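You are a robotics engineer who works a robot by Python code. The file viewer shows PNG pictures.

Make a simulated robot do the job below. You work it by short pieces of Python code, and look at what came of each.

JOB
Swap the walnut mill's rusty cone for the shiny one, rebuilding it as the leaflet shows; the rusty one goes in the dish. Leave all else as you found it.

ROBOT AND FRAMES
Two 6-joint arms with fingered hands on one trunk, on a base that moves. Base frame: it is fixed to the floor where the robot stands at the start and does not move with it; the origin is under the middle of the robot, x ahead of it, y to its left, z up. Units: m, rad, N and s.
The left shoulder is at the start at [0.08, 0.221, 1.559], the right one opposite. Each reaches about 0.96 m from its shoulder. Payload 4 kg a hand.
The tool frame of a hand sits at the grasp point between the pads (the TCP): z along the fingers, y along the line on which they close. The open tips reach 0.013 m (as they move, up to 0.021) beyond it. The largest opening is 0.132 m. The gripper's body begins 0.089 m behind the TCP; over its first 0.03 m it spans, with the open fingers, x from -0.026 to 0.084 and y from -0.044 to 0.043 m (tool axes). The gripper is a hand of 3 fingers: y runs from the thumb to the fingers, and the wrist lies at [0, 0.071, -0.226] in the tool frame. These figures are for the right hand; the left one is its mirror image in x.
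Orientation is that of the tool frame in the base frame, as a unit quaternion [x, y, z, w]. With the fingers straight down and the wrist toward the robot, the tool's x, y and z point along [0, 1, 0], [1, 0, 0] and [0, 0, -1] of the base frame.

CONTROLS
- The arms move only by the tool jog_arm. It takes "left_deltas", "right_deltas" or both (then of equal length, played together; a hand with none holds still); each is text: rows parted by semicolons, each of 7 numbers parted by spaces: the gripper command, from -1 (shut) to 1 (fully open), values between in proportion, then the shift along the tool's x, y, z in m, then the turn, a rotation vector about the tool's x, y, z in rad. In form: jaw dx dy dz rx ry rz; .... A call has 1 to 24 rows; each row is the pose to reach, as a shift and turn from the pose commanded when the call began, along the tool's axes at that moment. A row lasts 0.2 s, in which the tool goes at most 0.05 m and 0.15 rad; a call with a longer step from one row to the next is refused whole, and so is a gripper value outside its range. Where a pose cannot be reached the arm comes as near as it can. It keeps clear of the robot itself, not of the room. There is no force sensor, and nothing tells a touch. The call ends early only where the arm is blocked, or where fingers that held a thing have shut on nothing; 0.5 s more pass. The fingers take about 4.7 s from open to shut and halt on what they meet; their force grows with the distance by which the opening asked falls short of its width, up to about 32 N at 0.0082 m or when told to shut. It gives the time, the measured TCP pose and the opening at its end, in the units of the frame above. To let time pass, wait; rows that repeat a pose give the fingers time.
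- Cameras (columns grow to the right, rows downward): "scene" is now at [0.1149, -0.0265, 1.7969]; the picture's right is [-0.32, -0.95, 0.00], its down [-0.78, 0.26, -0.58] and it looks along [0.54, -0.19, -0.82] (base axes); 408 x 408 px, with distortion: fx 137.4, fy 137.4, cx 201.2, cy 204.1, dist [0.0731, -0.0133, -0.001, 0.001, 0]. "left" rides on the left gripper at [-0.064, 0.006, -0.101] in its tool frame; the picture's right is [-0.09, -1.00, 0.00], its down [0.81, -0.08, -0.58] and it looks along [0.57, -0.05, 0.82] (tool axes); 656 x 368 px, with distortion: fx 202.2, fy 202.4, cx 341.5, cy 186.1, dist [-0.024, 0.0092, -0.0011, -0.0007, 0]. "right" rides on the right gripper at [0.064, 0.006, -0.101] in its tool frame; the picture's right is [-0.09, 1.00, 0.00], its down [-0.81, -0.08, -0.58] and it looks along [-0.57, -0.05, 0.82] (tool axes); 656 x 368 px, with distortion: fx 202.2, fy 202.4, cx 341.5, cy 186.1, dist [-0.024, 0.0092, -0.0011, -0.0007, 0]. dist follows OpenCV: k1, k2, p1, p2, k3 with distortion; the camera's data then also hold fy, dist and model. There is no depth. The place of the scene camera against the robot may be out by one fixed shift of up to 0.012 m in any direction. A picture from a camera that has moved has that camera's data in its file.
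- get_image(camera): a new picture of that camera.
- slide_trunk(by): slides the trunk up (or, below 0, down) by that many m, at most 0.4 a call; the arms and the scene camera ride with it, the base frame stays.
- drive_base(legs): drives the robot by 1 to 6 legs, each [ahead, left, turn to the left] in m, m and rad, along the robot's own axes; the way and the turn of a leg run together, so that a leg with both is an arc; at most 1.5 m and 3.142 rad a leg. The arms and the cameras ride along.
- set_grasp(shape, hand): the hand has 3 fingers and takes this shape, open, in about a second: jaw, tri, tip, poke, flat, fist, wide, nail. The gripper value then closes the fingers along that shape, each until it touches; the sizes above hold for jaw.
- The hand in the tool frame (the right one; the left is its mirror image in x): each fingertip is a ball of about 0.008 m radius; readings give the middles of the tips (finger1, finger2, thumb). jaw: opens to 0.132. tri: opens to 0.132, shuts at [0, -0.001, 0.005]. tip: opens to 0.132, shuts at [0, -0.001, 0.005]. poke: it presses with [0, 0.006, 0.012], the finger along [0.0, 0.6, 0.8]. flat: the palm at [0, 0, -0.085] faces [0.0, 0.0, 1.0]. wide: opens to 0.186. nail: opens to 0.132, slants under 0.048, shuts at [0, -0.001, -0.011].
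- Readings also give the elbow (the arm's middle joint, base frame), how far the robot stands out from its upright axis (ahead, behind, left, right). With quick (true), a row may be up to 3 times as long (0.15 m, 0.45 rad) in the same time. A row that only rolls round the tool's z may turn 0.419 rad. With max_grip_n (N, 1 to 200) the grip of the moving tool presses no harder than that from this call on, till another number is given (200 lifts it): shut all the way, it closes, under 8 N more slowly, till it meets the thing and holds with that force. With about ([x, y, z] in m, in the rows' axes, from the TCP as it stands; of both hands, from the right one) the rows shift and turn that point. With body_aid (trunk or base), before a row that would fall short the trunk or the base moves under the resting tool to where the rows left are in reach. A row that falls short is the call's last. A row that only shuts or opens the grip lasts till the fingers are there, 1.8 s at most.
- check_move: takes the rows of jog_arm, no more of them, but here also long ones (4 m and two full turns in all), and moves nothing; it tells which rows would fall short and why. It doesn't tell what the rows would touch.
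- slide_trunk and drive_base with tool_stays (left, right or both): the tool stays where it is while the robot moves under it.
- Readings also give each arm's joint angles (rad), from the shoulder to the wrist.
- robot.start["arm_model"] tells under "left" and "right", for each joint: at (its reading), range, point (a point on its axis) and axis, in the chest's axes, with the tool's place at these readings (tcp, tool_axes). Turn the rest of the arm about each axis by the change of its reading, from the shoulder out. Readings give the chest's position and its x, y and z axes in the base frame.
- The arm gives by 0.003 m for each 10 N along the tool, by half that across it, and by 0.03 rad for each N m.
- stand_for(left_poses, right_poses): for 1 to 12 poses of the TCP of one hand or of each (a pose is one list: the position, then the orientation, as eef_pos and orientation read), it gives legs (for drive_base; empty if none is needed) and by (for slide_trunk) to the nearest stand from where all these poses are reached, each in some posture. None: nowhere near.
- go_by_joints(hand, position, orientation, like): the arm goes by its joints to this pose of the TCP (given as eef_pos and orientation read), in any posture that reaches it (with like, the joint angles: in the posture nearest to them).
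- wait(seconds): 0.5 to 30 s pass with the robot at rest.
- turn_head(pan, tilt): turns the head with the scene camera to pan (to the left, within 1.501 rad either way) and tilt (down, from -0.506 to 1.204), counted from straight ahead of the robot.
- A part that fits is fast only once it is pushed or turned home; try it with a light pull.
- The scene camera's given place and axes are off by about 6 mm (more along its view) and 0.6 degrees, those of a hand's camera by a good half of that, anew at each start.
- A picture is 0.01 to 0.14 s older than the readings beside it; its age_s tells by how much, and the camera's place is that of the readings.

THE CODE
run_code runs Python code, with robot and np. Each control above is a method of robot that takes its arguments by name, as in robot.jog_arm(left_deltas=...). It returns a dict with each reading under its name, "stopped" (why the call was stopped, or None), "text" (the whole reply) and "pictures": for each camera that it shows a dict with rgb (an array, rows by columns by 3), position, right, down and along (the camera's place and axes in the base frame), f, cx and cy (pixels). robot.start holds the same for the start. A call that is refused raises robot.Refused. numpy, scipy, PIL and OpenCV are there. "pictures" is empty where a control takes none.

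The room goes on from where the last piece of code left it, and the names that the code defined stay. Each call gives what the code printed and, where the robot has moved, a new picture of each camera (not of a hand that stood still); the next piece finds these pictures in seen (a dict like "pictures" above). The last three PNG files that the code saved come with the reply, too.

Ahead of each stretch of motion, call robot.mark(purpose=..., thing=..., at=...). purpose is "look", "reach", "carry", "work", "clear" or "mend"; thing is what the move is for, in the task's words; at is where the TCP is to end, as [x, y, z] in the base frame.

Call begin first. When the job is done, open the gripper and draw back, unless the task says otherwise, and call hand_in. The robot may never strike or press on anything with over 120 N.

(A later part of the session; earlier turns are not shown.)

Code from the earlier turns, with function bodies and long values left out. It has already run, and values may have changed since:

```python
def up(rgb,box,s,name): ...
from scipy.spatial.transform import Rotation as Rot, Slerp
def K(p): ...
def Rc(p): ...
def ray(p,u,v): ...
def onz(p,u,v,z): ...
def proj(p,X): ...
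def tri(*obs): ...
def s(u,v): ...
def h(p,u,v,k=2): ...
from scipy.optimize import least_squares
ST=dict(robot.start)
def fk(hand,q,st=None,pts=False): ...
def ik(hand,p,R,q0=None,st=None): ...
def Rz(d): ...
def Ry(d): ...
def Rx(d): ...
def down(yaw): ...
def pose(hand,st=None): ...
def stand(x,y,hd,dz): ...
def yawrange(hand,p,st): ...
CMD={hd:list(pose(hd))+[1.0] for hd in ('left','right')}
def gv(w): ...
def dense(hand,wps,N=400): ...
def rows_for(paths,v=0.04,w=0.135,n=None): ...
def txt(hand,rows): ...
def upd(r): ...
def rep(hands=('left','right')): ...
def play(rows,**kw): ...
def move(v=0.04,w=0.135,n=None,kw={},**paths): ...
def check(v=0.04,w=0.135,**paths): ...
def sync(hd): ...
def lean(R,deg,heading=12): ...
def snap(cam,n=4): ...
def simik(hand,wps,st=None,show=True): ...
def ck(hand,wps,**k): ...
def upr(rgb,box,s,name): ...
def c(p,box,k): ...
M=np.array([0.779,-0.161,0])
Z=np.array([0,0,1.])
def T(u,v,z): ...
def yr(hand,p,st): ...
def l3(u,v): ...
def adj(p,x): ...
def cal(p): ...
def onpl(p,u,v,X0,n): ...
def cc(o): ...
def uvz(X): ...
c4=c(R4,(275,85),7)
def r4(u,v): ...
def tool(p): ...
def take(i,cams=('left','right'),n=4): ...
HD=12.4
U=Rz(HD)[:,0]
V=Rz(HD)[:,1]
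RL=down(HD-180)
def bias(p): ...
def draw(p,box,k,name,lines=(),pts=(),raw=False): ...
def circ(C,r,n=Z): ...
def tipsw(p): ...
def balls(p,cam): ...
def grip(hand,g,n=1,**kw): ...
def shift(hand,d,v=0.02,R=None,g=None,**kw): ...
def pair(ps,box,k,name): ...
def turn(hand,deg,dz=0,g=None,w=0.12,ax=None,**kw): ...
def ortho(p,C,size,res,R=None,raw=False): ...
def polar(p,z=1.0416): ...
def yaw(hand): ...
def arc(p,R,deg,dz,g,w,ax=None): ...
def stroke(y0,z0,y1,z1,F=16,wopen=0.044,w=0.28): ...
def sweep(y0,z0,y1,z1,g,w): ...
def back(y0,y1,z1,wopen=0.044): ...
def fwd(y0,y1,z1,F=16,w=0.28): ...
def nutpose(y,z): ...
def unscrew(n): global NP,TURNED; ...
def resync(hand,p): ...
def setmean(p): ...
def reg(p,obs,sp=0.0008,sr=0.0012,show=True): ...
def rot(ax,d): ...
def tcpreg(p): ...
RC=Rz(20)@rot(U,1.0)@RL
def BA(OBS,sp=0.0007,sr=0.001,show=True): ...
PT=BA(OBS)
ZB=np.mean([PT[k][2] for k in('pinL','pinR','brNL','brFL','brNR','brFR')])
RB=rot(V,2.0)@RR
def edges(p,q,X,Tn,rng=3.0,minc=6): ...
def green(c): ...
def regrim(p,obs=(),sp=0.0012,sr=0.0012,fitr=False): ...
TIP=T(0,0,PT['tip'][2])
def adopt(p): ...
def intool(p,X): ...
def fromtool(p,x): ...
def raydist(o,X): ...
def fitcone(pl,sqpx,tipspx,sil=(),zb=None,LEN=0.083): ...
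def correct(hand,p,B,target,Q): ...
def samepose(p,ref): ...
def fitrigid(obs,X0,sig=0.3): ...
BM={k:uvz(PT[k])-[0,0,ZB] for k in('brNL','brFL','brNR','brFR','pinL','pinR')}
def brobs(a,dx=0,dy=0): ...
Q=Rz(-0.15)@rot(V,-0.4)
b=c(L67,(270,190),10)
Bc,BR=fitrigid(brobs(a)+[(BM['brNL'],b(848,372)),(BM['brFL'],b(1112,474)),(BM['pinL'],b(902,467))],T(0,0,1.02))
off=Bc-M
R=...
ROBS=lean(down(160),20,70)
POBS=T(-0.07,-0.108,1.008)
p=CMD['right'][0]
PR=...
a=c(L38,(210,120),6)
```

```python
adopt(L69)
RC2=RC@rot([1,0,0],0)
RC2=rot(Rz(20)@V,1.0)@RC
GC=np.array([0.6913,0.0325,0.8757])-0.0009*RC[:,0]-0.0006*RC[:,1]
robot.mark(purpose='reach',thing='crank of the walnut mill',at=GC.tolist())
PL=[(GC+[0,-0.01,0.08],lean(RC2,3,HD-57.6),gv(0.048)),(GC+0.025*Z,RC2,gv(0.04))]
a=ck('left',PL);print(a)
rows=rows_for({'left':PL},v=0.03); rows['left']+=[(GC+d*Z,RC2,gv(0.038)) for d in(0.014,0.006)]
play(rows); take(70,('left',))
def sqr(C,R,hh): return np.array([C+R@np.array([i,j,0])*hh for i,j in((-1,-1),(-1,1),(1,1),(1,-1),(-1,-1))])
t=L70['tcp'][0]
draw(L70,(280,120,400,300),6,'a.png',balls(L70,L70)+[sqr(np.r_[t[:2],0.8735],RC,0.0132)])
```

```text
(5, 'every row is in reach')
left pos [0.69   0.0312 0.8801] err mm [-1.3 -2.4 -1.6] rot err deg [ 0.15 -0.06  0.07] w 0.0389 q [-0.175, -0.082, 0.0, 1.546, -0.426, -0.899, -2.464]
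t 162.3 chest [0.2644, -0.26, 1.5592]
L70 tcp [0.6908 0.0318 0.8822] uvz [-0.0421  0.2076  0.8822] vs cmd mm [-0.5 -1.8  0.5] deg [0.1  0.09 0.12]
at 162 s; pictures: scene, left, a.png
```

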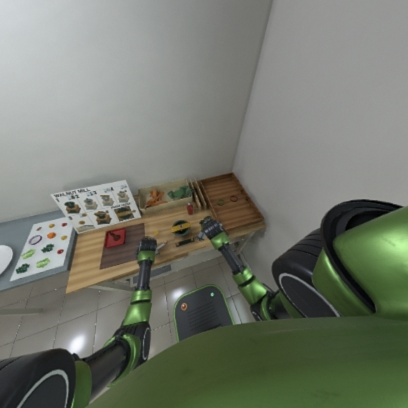

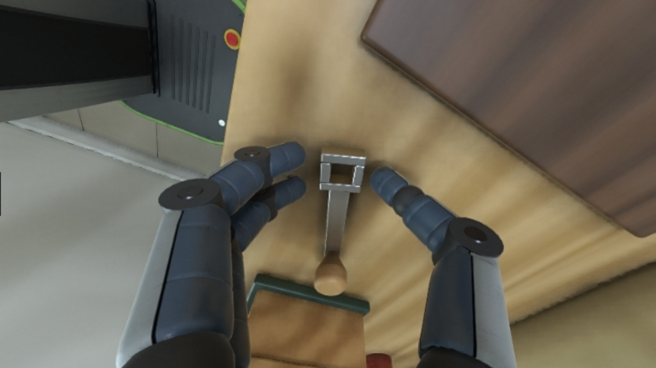

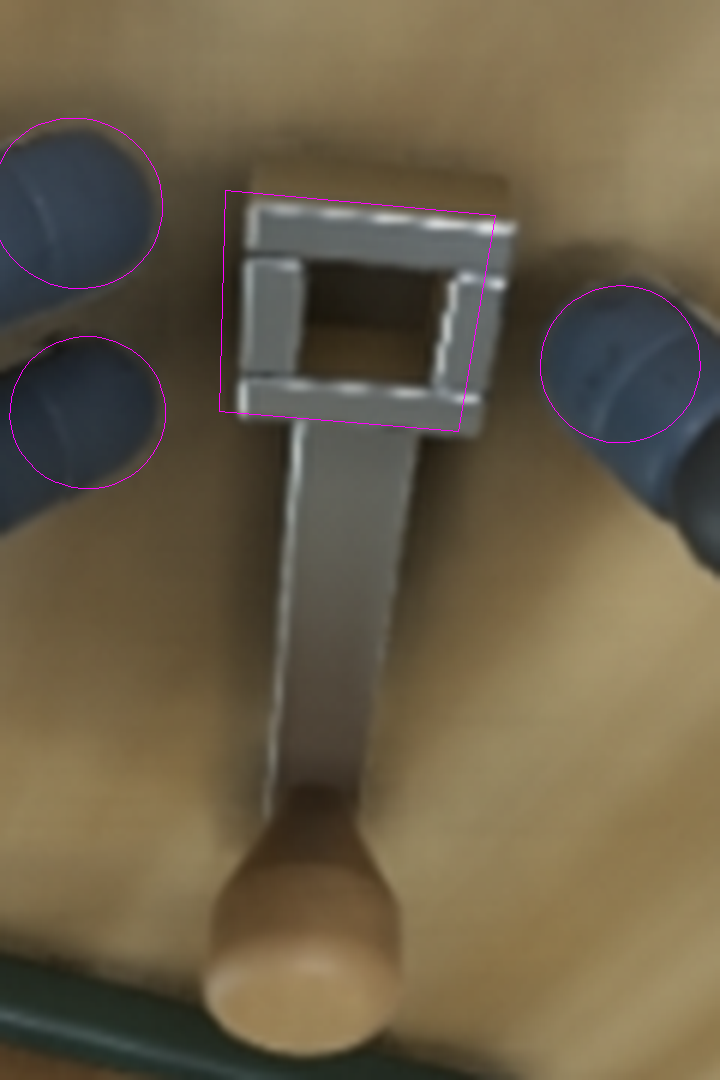

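```python
d=-0.002*RC[:,1]+0.0005*RC[:,0]; d[2]=-0.0058
shift('left',d,v=0.003); print(ST['left_fingertips']); take(71,('left',))
grip('left',-1,max_grip_n=18); take(72,('left',))
robot.mark(purpose='carry',thing='crank of the walnut mill',at=T(0,0,1.026).tolist())
shift('left',0.016*Z,v=0.006); print(ST['left_fingertips']); take(73,('left',))
pair([L71,L72,L73],(295,130,380,310),6,'a.png')
```

```text
left pos [0.692  0.0339 0.8743] err mm [-1.3 -0.3 -1.6] rot err deg [-0.05  0.04  0.12] w 0.0393 q [-0.171, -0.072, 0.0, 1.518, -0.428, -0.88, -2.459]
t 163.4 chest [0.2644, -0.2601, 1.5593]
[[-0.0118, 0.0267, 0.0059], [0.0118, 0.0264, 0.0048], [0.0003, -0.0278, 0.004]]
L71 tcp [0.6925 0.0334 0.8755] uvz [-0.0401  0.2089  0.8755] vs cmd mm [-0.8 -0.8 -0.4] deg [0.13 0.02 0.15]
left pos [0.6917 0.034  0.8739] err mm [-1.6 -0.2 -2. ] rot err deg [-0.05  0.04  0.12] w 0.0234 q [-0.169, -0.072, 0.0, 1.518, -0.428, -0.881, -2.461]
t 165.0 chest [0.2644, -0.26, 1.5592]
tips [[-0.0114, 0.0181, 0.0052], [0.0117, 0.0172, 0.0052], [0.0001, -0.0202, 0.0032]]
L72 tcp [0.6921 0.0335 0.8752] uvz [-0.0405  0.209   0.8752] vs cmd mm [-1.2 -0.7 -0.7] deg [0.1  0.08 0.15]
left pos [0.6925 0.0334 0.891 ] err mm [-0.8 -0.8 -0.9] rot err deg [ 0.05 -0.01  0.12] w 0.0234 q [-0.169, -0.079, 0.0, 1.569, -0.415, -0.92, -2.482]
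t 166.0 chest [0.2645, -0.26, 1.5592]
[[-0.0114, 0.0181, 0.0052], [0.0117, 0.0172, 0.0052], [0.0001, -0.0202, 0.0032]]
L73 tcp [0.6931 0.0349 0.8889] uvz [-0.0393  0.2102  0.8889] vs cmd mm [-0.2  0.7 -3. ] deg [ 0.22  0.06 -0.01]
at 166 s; pictures: scene, left, a.png
```

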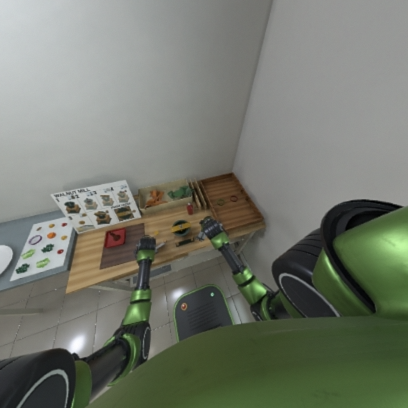

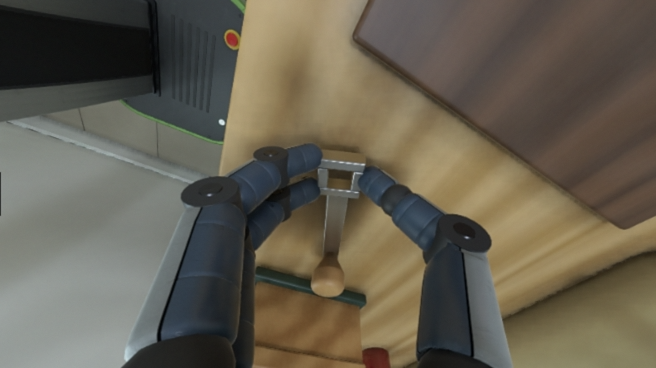

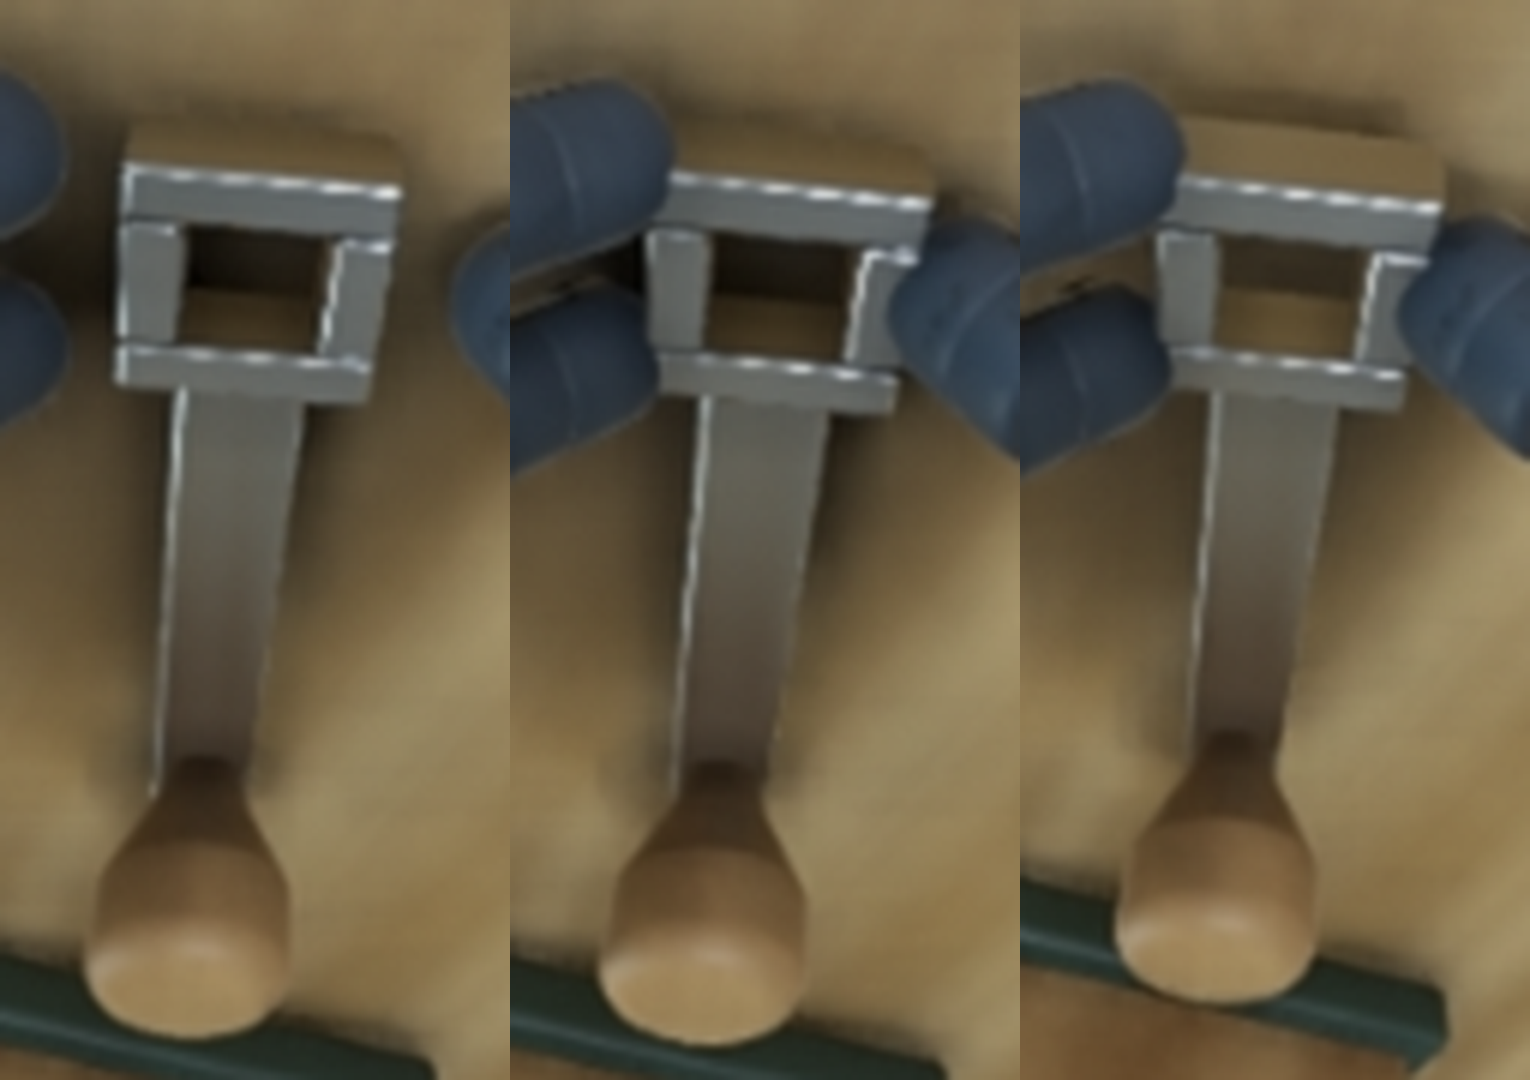

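```python
RL3=rot(U,-3)@rot(V,1.0)@RL
PL=[(T(-0.04,0.205,0.99),Rz(20)@rot(U,-1.5)@RL),(T(-0.033,0.18,1.06),Rz(16)@RL3),(T(-0.012,0.07,1.076),Rz(6)@RL3),(T(0,0.002,1.068),RL3)]
a=ck('left',PL);print(a)
if 'every' in a[1]:
    rows=rows_for({'left':PL},v=0.03); rows['left']+=[(T(0,0.001,z),RL3,-1) for z in (1.061,1.055)]
    play(rows); print(ST['left_fingertips']); take(74); regrim(L74); regrim(R74)
    pair([L73,L74],(295,130,380,310),6,'a.png');pair([R74],(265,225,395,350),10,'b.png')
```

```text
(9, 'every row is in reach')
left pos [ 0.7747 -0.1603  1.0527] err mm [-1.6  0.7 -2.3] rot err deg [ 0.03 -0.18  0.13] w 0.0237 q [-0.55, 0.173, 0.0, 1.754, -0.305, -1.309, -2.597]
t 169.2 chest [0.2645, -0.2595, 1.5576]
[[-0.0121, 0.0169, 0.0044], [0.0117, 0.0172, 0.0052], [0.0001, -0.0202, 0.0032]]
L74 tcp [ 0.7763 -0.1611  1.0527] uvz [-0.      0.0009  1.0527] vs cmd mm [-0.  -0.1 -2.3] deg [ 0.02 -0.11  0.21]
R74 tcp [ 0.7315 -0.2852  1.0093] uvz [-0.0705 -0.1108  1.0093] vs cmd mm [ 0.1 -2.8  1.3] deg [-0.   -0.18  0.22]
L74 n [61, 63] rms 0.2 dx [-0.3  0.5 -0.3 -0.3  0.1  0.1 -0.   0. ] tcp uvz [-0.0003  0.0007  1.0533] vs cmd uvz mm [-0.3 -0.3 -1.7]
R74 n [67, 61] rms 0.22 dx [ 0.1  1.6 -0.8 -0.6 -0.3 -0.5 -0.   0. ] tcp uvz [-0.0702 -0.1105  1.0111] vs cmd uvz mm [-0.2 -2.5  3.1]
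at 169 s; pictures: scene, left, a.png, b.png
```

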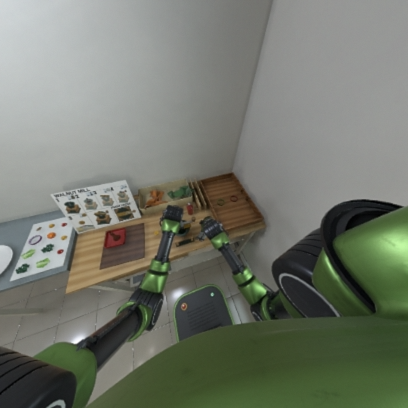

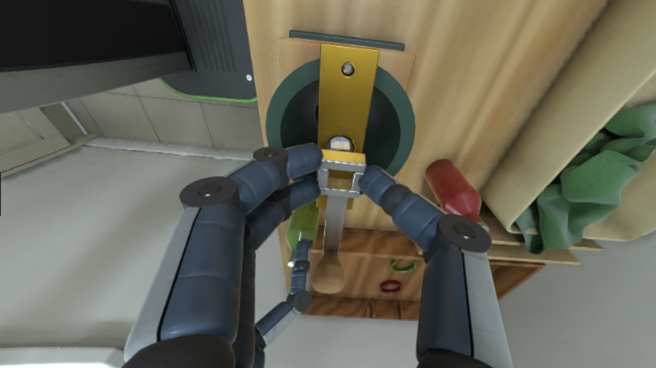

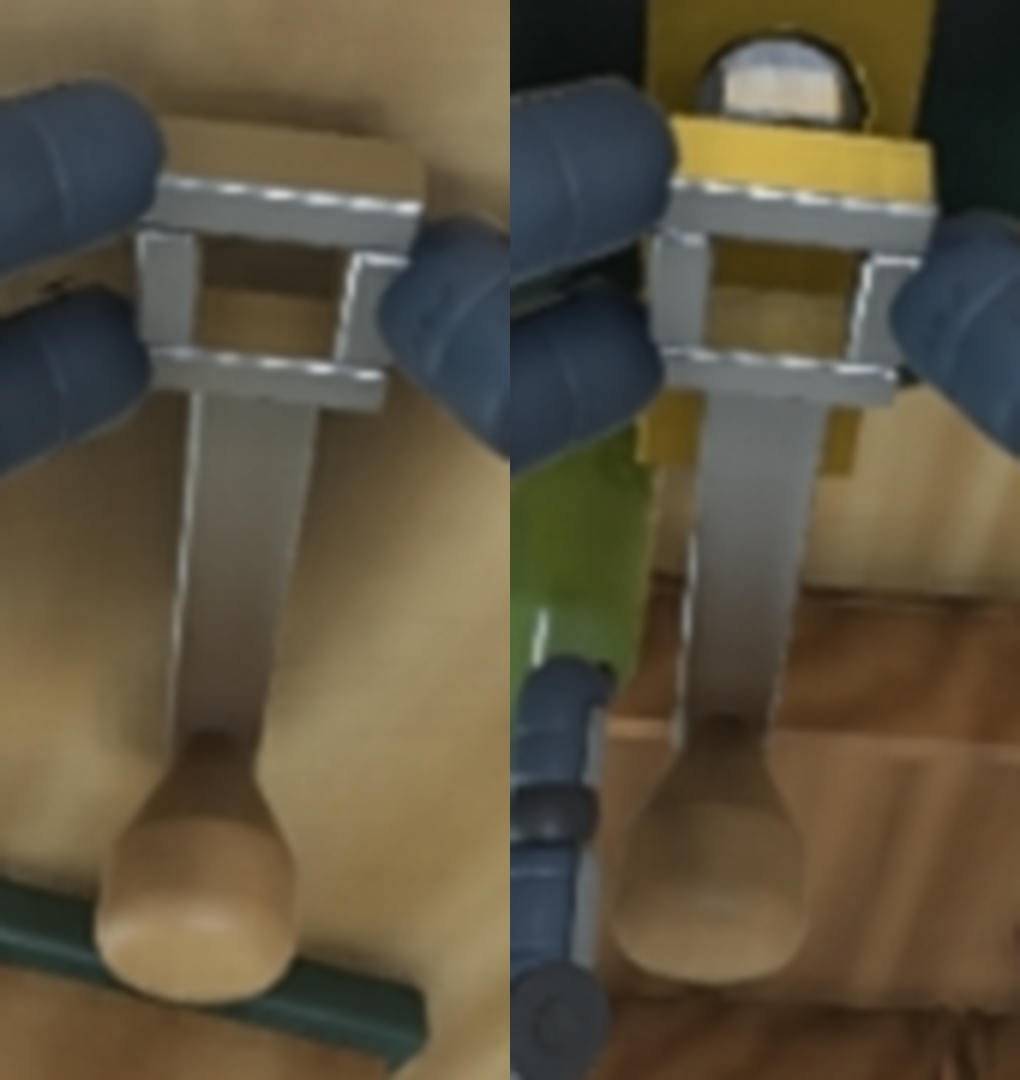

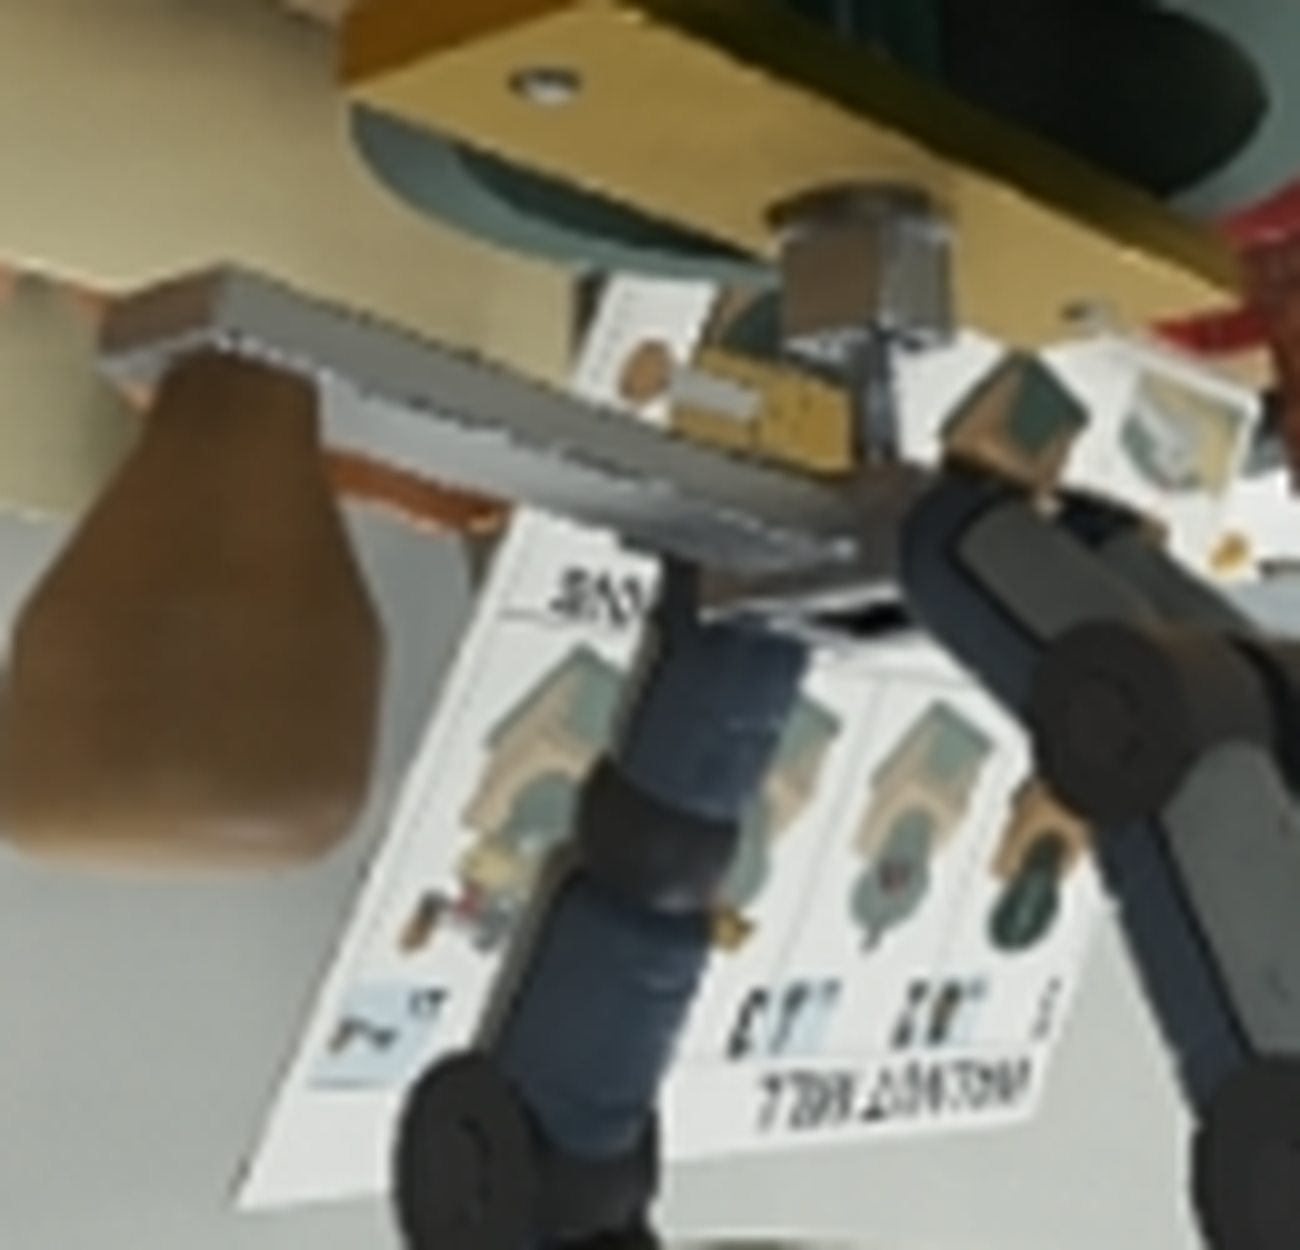

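```python
a=c(L74,(210,130),6); b=c(R74,(265,225),10)
hh,hi,aw,AL=0.0131,0.0076,0.0072,0.094
def fitcrank(obs,lines,X0):
    def f(x):
        R=Rz(HD)@Rot.from_rotvec(x[3:]).as_matrix()
        r=[(proj(cal(o[0]),x[:3]+R@np.array(m))[0]-o[1:])/0.35 for m,o in obs]
        for uu,o in lines:
            X=(onpl(*cc(o),x[:3]-0.0025*R[:,2],R[:,2])-x[:3])@R; r.append([(X[0]-uu)/0.0003])
        return np.concatenate(r)
    r=least_squares(f,np.r_[X0,0,0,0],x_scale=0.001,loss='soft_l1'); x=r.x
    print('uvz',uvz(x[:3]),'rot uvz deg',np.degrees(x[3:]).round(2),'res px',(r.fun*.35).round(1)); return x[:3],Rz(HD)@Rot.from_rotvec(x[3:]).as_matrix()@Rz(-HD)
def crL(a): return [((hh,hh,0),a(939,208)),((hh,hh,-0.01),a(932,144)),((hh,-hh,0),a(892,408)),((-hi,hi,0),a(713,236)),((hi,hi,0),a(866,250)),((hi,-hi,0),a(848,362)),((-hi,-hi,0),a(708,351))]
obsR=[((-aw,-AL,-0.0075),b(226,265)),((-aw,-AL,-0.0025),b(216,333)),((aw,-AL,-0.0075),b(104,318)),((aw,-AL,-0.0025),b(98,368)),((hh,-hh,0),b(697,612)),((-hh,-hh,-0.01),b(893,462)),((-hh,-hh,0),b(897,578))]
Cc,CR=fitcrank(crL(a)+obsR,[(-aw,a(674,745)),(aw,a(768,745))],T(0,0,1.05))
print('hub bottom centre',uvz(Cc+CR@[0,0,-0.01]))
a68=c(R68,(120,35),5); sq=[uvz(onz(*cc(a68(u,v)),1.024)) for u,v in((1052,762),(1178,752),(1186,845),(1062,856))];print(sq,np.mean(sq,0),[np.degrees(np.arctan2(*(sq[i]-sq[i-1])[1::-1])) for i in range(4)])
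a46=c(R46,(270,35),5); regrim(R46); sq=[uvz(onz(*cc(a46(u,v)),1.024)) for u,v in((301,768),(428,757),(433,846),(311,857))];print(sq,np.mean(sq,0),[np.degrees(np.arctan2(*(sq[i]-sq[i-1])[1::-1])) for i in range(4)])
draw(R68,(320,160,370,220),18,'a.png',[sqr(T(0,0,1.024),Rz(HD),0.007)])
draw(R74,(325,235,380,280),18,'b.png',[sqr(T(0,0,1.024),Rz(HD),0.007),sqr(T(0,0,1.012),Rz(HD),0.007)])
```

```text
uvz [ 0.0014 -0.0006  1.0511] rot uvz deg [ 3.31 -0.28 -0.69] res px [-0.2  0.1 -0.1  1.1  0.1 -0.  -0.  -0.4  0.8 -0.1  0.2  0.6 -0.7  0.
  0.5  0.1  0.4  0.1  0.  -1.4 -0.7  0.2 -0.6 -0.4  1.   0.2  1.  -0.6
 -0.3 -0.7]
hub bottom centre [ 0.0014 -0.0001  1.0411]
[array([ 0.0059, -0.0065,  1.024 ]), array([-0.0073, -0.0064,  1.024 ]), array([-0.0075,  0.0063,  1.024 ]), array([0.0064, 0.0063, 1.024 ])] [-0.0006 -0.0001  1.024 ] [np.float64(-92.02354844909635), np.float64(179.3772357150286), np.float64(91.15510876595812), np.float64(0.22543266150170183)]
R46 n [58, 65] rms 0.16 dx [ 0.4  0.2 -1.7 -0.1  0.2  0.1 -0.   0. ] tcp uvz [-0.0003 -0.0001  1.0079] vs cmd uvz mm [ 0.5 -0.6  1.2]
[array([ 0.0062, -0.0051,  1.024 ]), array([-0.0072, -0.005 ,  1.024 ]), array([-0.0071,  0.0072,  1.024 ]), array([0.0066, 0.0072, 1.024 ])] [-0.0004  0.0011  1.024 ] [np.float64(-91.76858001839165), np.float64(179.56185807050832), np.float64(89.78438157654516), np.float64(-0.06399472207682733)]
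at 169 s; pictures: a.png, b.png
```

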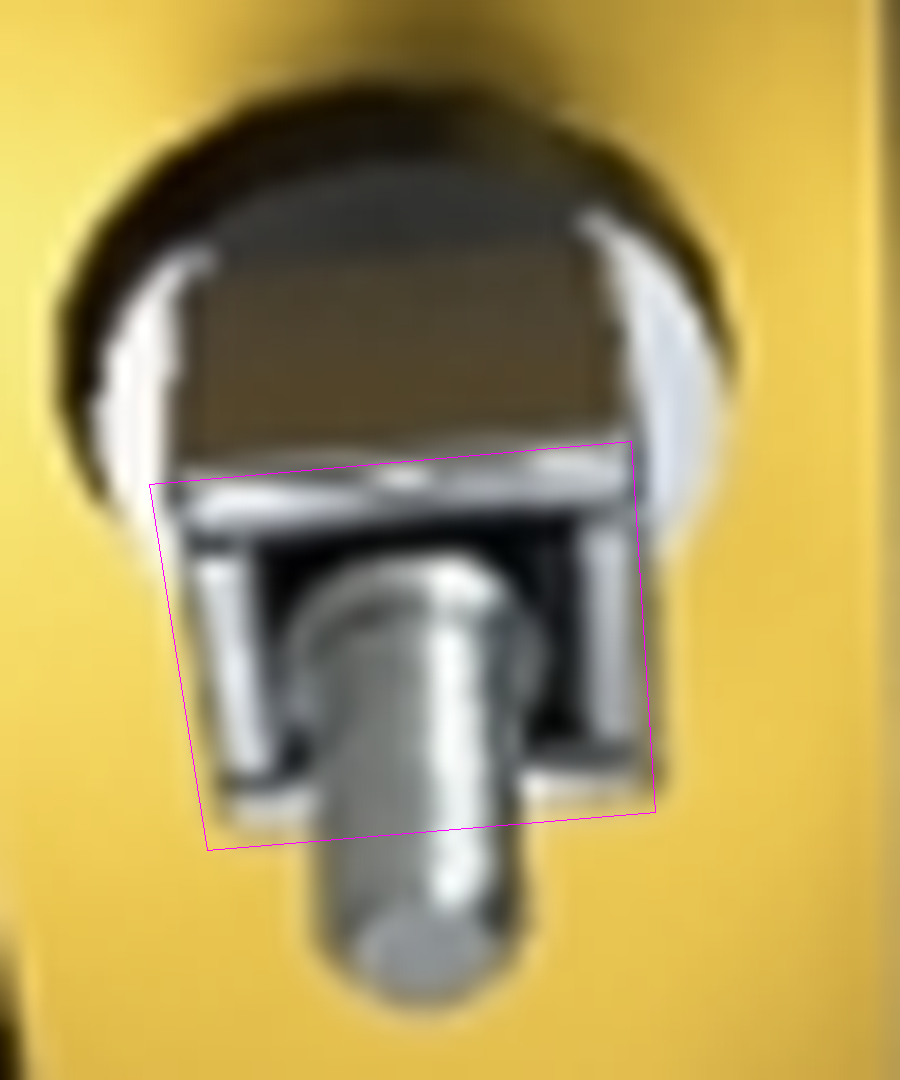

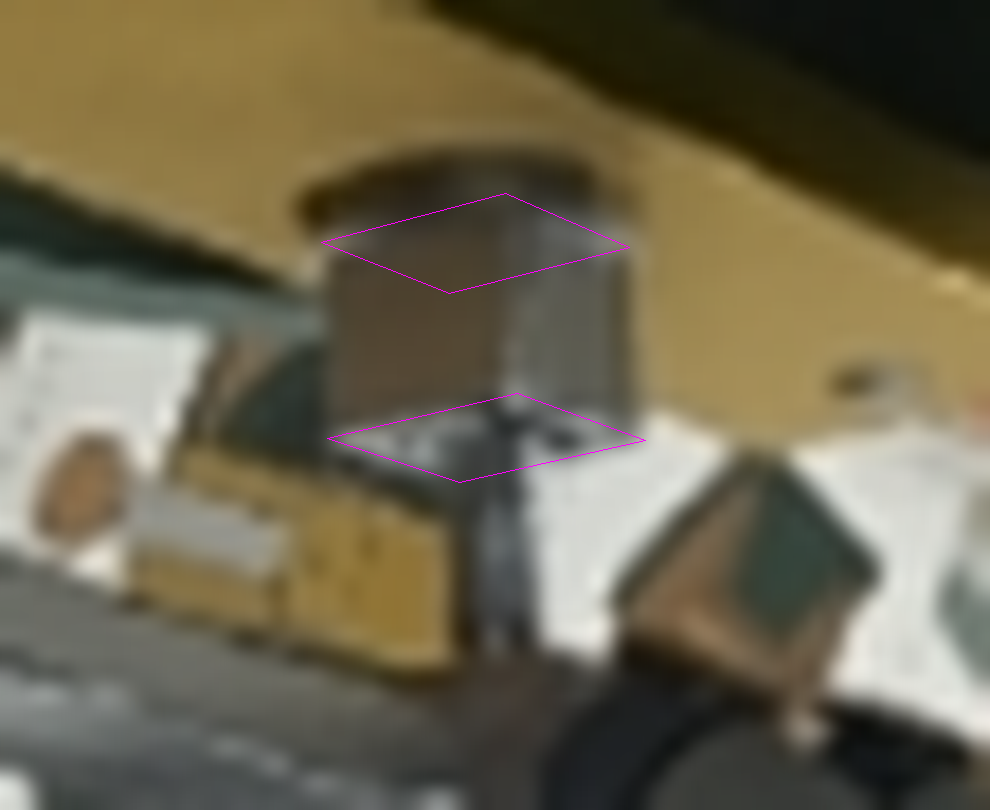

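```python
Q=Rz(0.9)@rot(U,-3.7)@rot(V,0.2)
p,R=correct('left',L74,Cc+CR@[0,0,-0.01],T(-0.0005,-0.0003,1.0268),Q)
move(left=[(p+0.009*Z,R),(p,R)],v=0.004,w=0.04); print(ST['left_fingertips'])
take(75); regrim(L75); regrim(R75)
pair([L74,L75],(295,130,380,310),6,'a.png');pair([R75],(265,215,395,340),10,'b.png')
```

```text
left pos [ 0.7734 -0.1614  1.0381] err mm [-0.9 -0.5 -2.5] rot err deg [0.3  0.12 0.26] w 0.0237 q [-0.527, 0.147, 0.0, 1.744, -0.26, -1.253, -2.567]
t 170.6 chest [0.2647, -0.2597, 1.5576]
[[-0.0121, 0.0169, 0.0044], [0.0117, 0.0172, 0.0052], [0.0001, -0.0202, 0.0032]]
L75 tcp [ 0.774  -0.1608  1.0388] uvz [-0.0022  0.0016  1.0388] vs cmd mm [-0.3  0.  -1.8] deg [0.25 0.07 0.25]
R75 tcp [ 0.7318 -0.2853  1.0093] uvz [-0.0702 -0.1109  1.0093] vs cmd mm [ 0.4 -2.9  1.3] deg [ 0.01 -0.18  0.22]
L75 n [58, 59] rms 0.18 dx [-0.2  1.5  0.5 -0.5 -0.   0.  -0.   0. ] tcp uvz [-0.0023  0.0001  1.0394] vs cmd uvz mm [-0.3 -1.4 -1.2]
R75 n [64, 54] rms 0.26 dx [ 0.   1.5 -0.7 -0.5 -0.2 -0.3 -0.   0. ] tcp uvz [-0.07   -0.1107  1.011 ] vs cmd uvz mm [ 0.  -2.7  3. ]
at 171 s; pictures: scene, left, a.png, b.png
```

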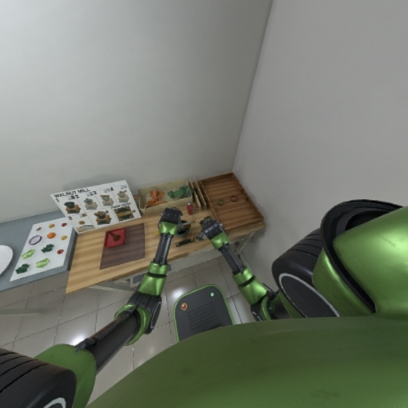

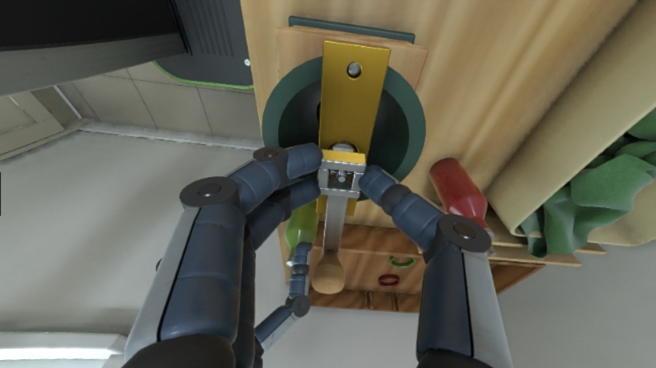

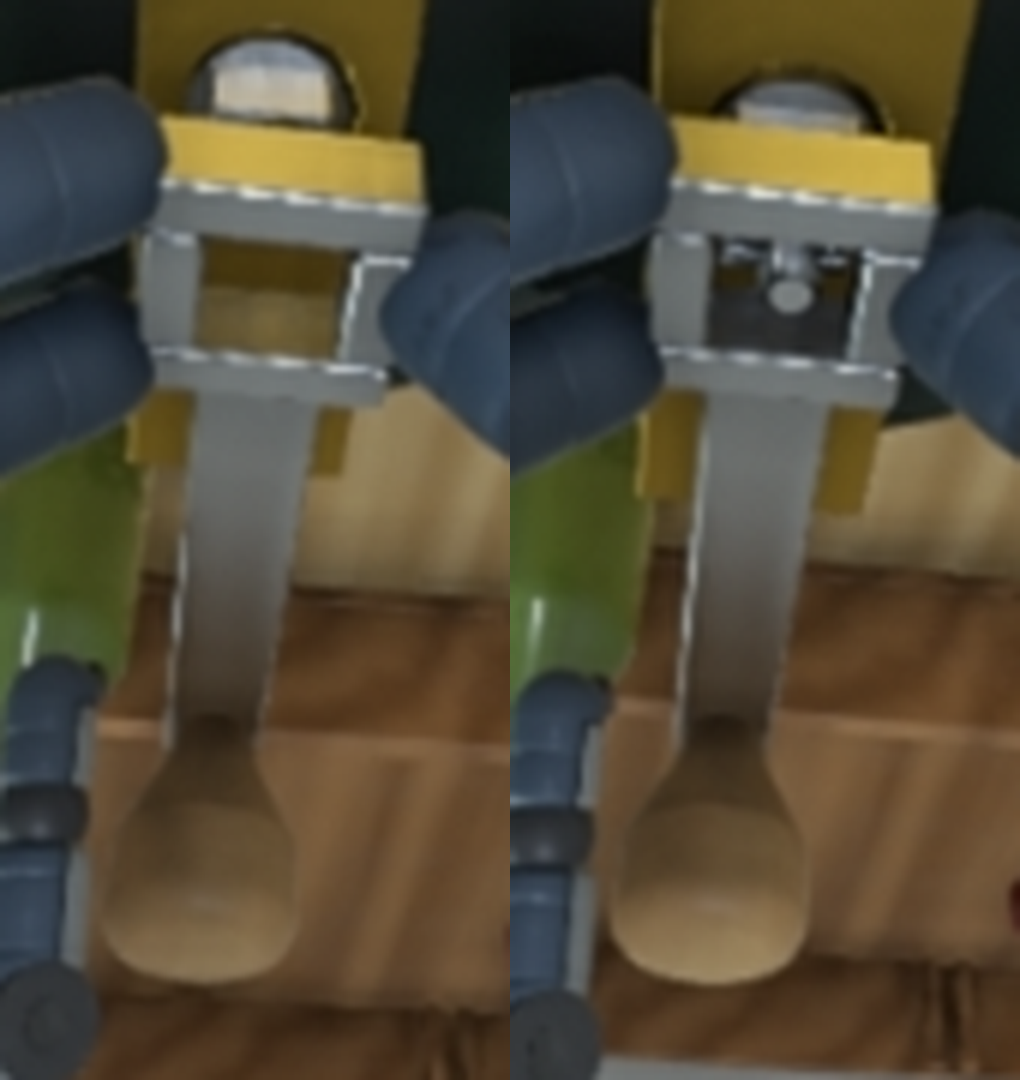

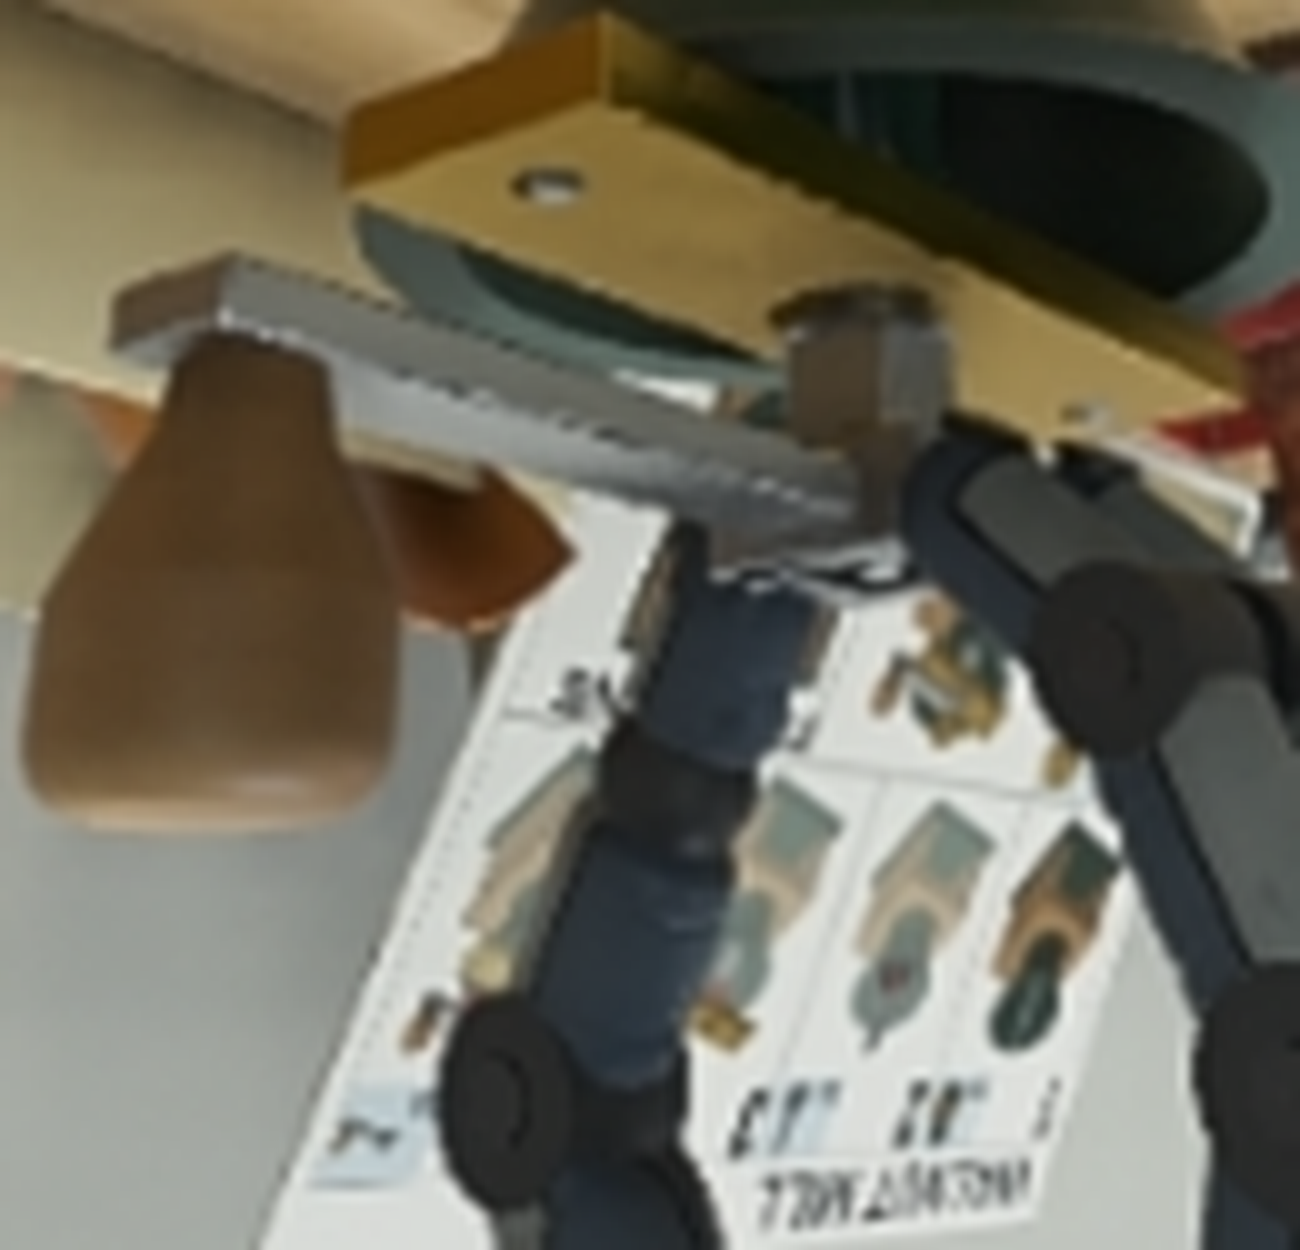

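```python
a=c(L75,(210,130),6); b=c(R75,(265,215),10)
print(proj(cal(L75),TIP),a(790,298)[1:])
regrim(L75,[(TIP,a(790,298))]*3)
obsR=[((-aw,-AL,-0.0075),b(232,252)),((-aw,-AL,-0.0025),b(221,316)),((aw,-AL,-0.0075),b(113,298)),((aw,-AL,-0.0025),b(108,350)),((hh,-hh,0),b(710,574)),((-hh,-hh,0),b(902,536))]
Cc,CR=fitcrank(crL(a)+obsR,[(-aw,a(674,745)),(aw,a(768,745))],T(0,0,1.037))
hb=Cc+CR@[0,0,-0.01];print('hub bottom centre',uvz(hb))
off=hb-T(-0.0005,-0.0003,0);off[2]=0
if np.linalg.norm(off)<0.0012:
    p,R,_=CMD['left']; p=p-0.7*off
    play({'left':[(p-d*Z,R,-1) for d in (0.001,0.003,0.005,0.007,0.009)]}); print(ST['left_fingertips'])
    take(76); regrim(L76); samepose(R76,R75)
    pair([L75,L76],(295,130,380,310),6,'a.png');pair([R76],(265,215,395,340),10,'b.png')
```

```text
[[341.4027 177.2426]] (341.25, 179.25)
L75 n [57, 59] rms 0.25 dx [-0.1  1.4  0.6 -0.5 -0.2 -0.2 -0.   0. ] tcp uvz [-0.0022  0.0001  1.0394] vs cmd uvz mm [-0.3 -1.4 -1.2]
uvz [-0.0005 -0.0013  1.0374] rot uvz deg [0.1  0.55 0.38] res px [-0.2  0.1 -0.2  1.   0.2 -0.2 -0.1 -0.2  0.8 -0.1  0.2  0.5 -0.7  0.2
  0.5 -0.   0.7  0.1  0.3 -0.5 -0.2  0.6 -0.7 -0.5  0.9 -0.6 -0.5 -0.9]
hub bottom centre [-0.0006 -0.0012  1.0274]
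left pos [ 0.7731 -0.161   1.0298] err mm [-1.2 -0.8 -1.8] rot err deg [0.3  0.12 0.26] w 0.0237 q [-0.525, 0.141, 0.0, 1.723, -0.262, -1.229, -2.564]
t 171.9 chest [0.2646, -0.2597, 1.5576]
[[-0.0121, 0.0169, 0.0044], [0.0117, 0.0172, 0.0052], [-0.0005, -0.0212, 0.0032]]
L76 tcp [ 0.7744 -0.1611  1.0293] uvz [-0.0019  0.0013  1.0293] vs cmd mm [ 0.2 -0.9 -2.3] deg [0.26 0.1  0.13]
R76 tcp [ 0.7317 -0.2853  1.0093] uvz [-0.0703 -0.1109  1.0093] vs cmd mm [ 0.3 -2.9  1.3] deg [ 0.   -0.18  0.22]
L76 n [48, 57] rms 0.17 dx [-0.4  0.9 -0.5 -0.2  0.2  0.2 -0.   0. ] tcp uvz [-0.0022  0.0009  1.0303] vs cmd uvz mm [-0.3 -1.3 -1.3]
at 172 s; pictures: scene, left, a.png, b.png
```

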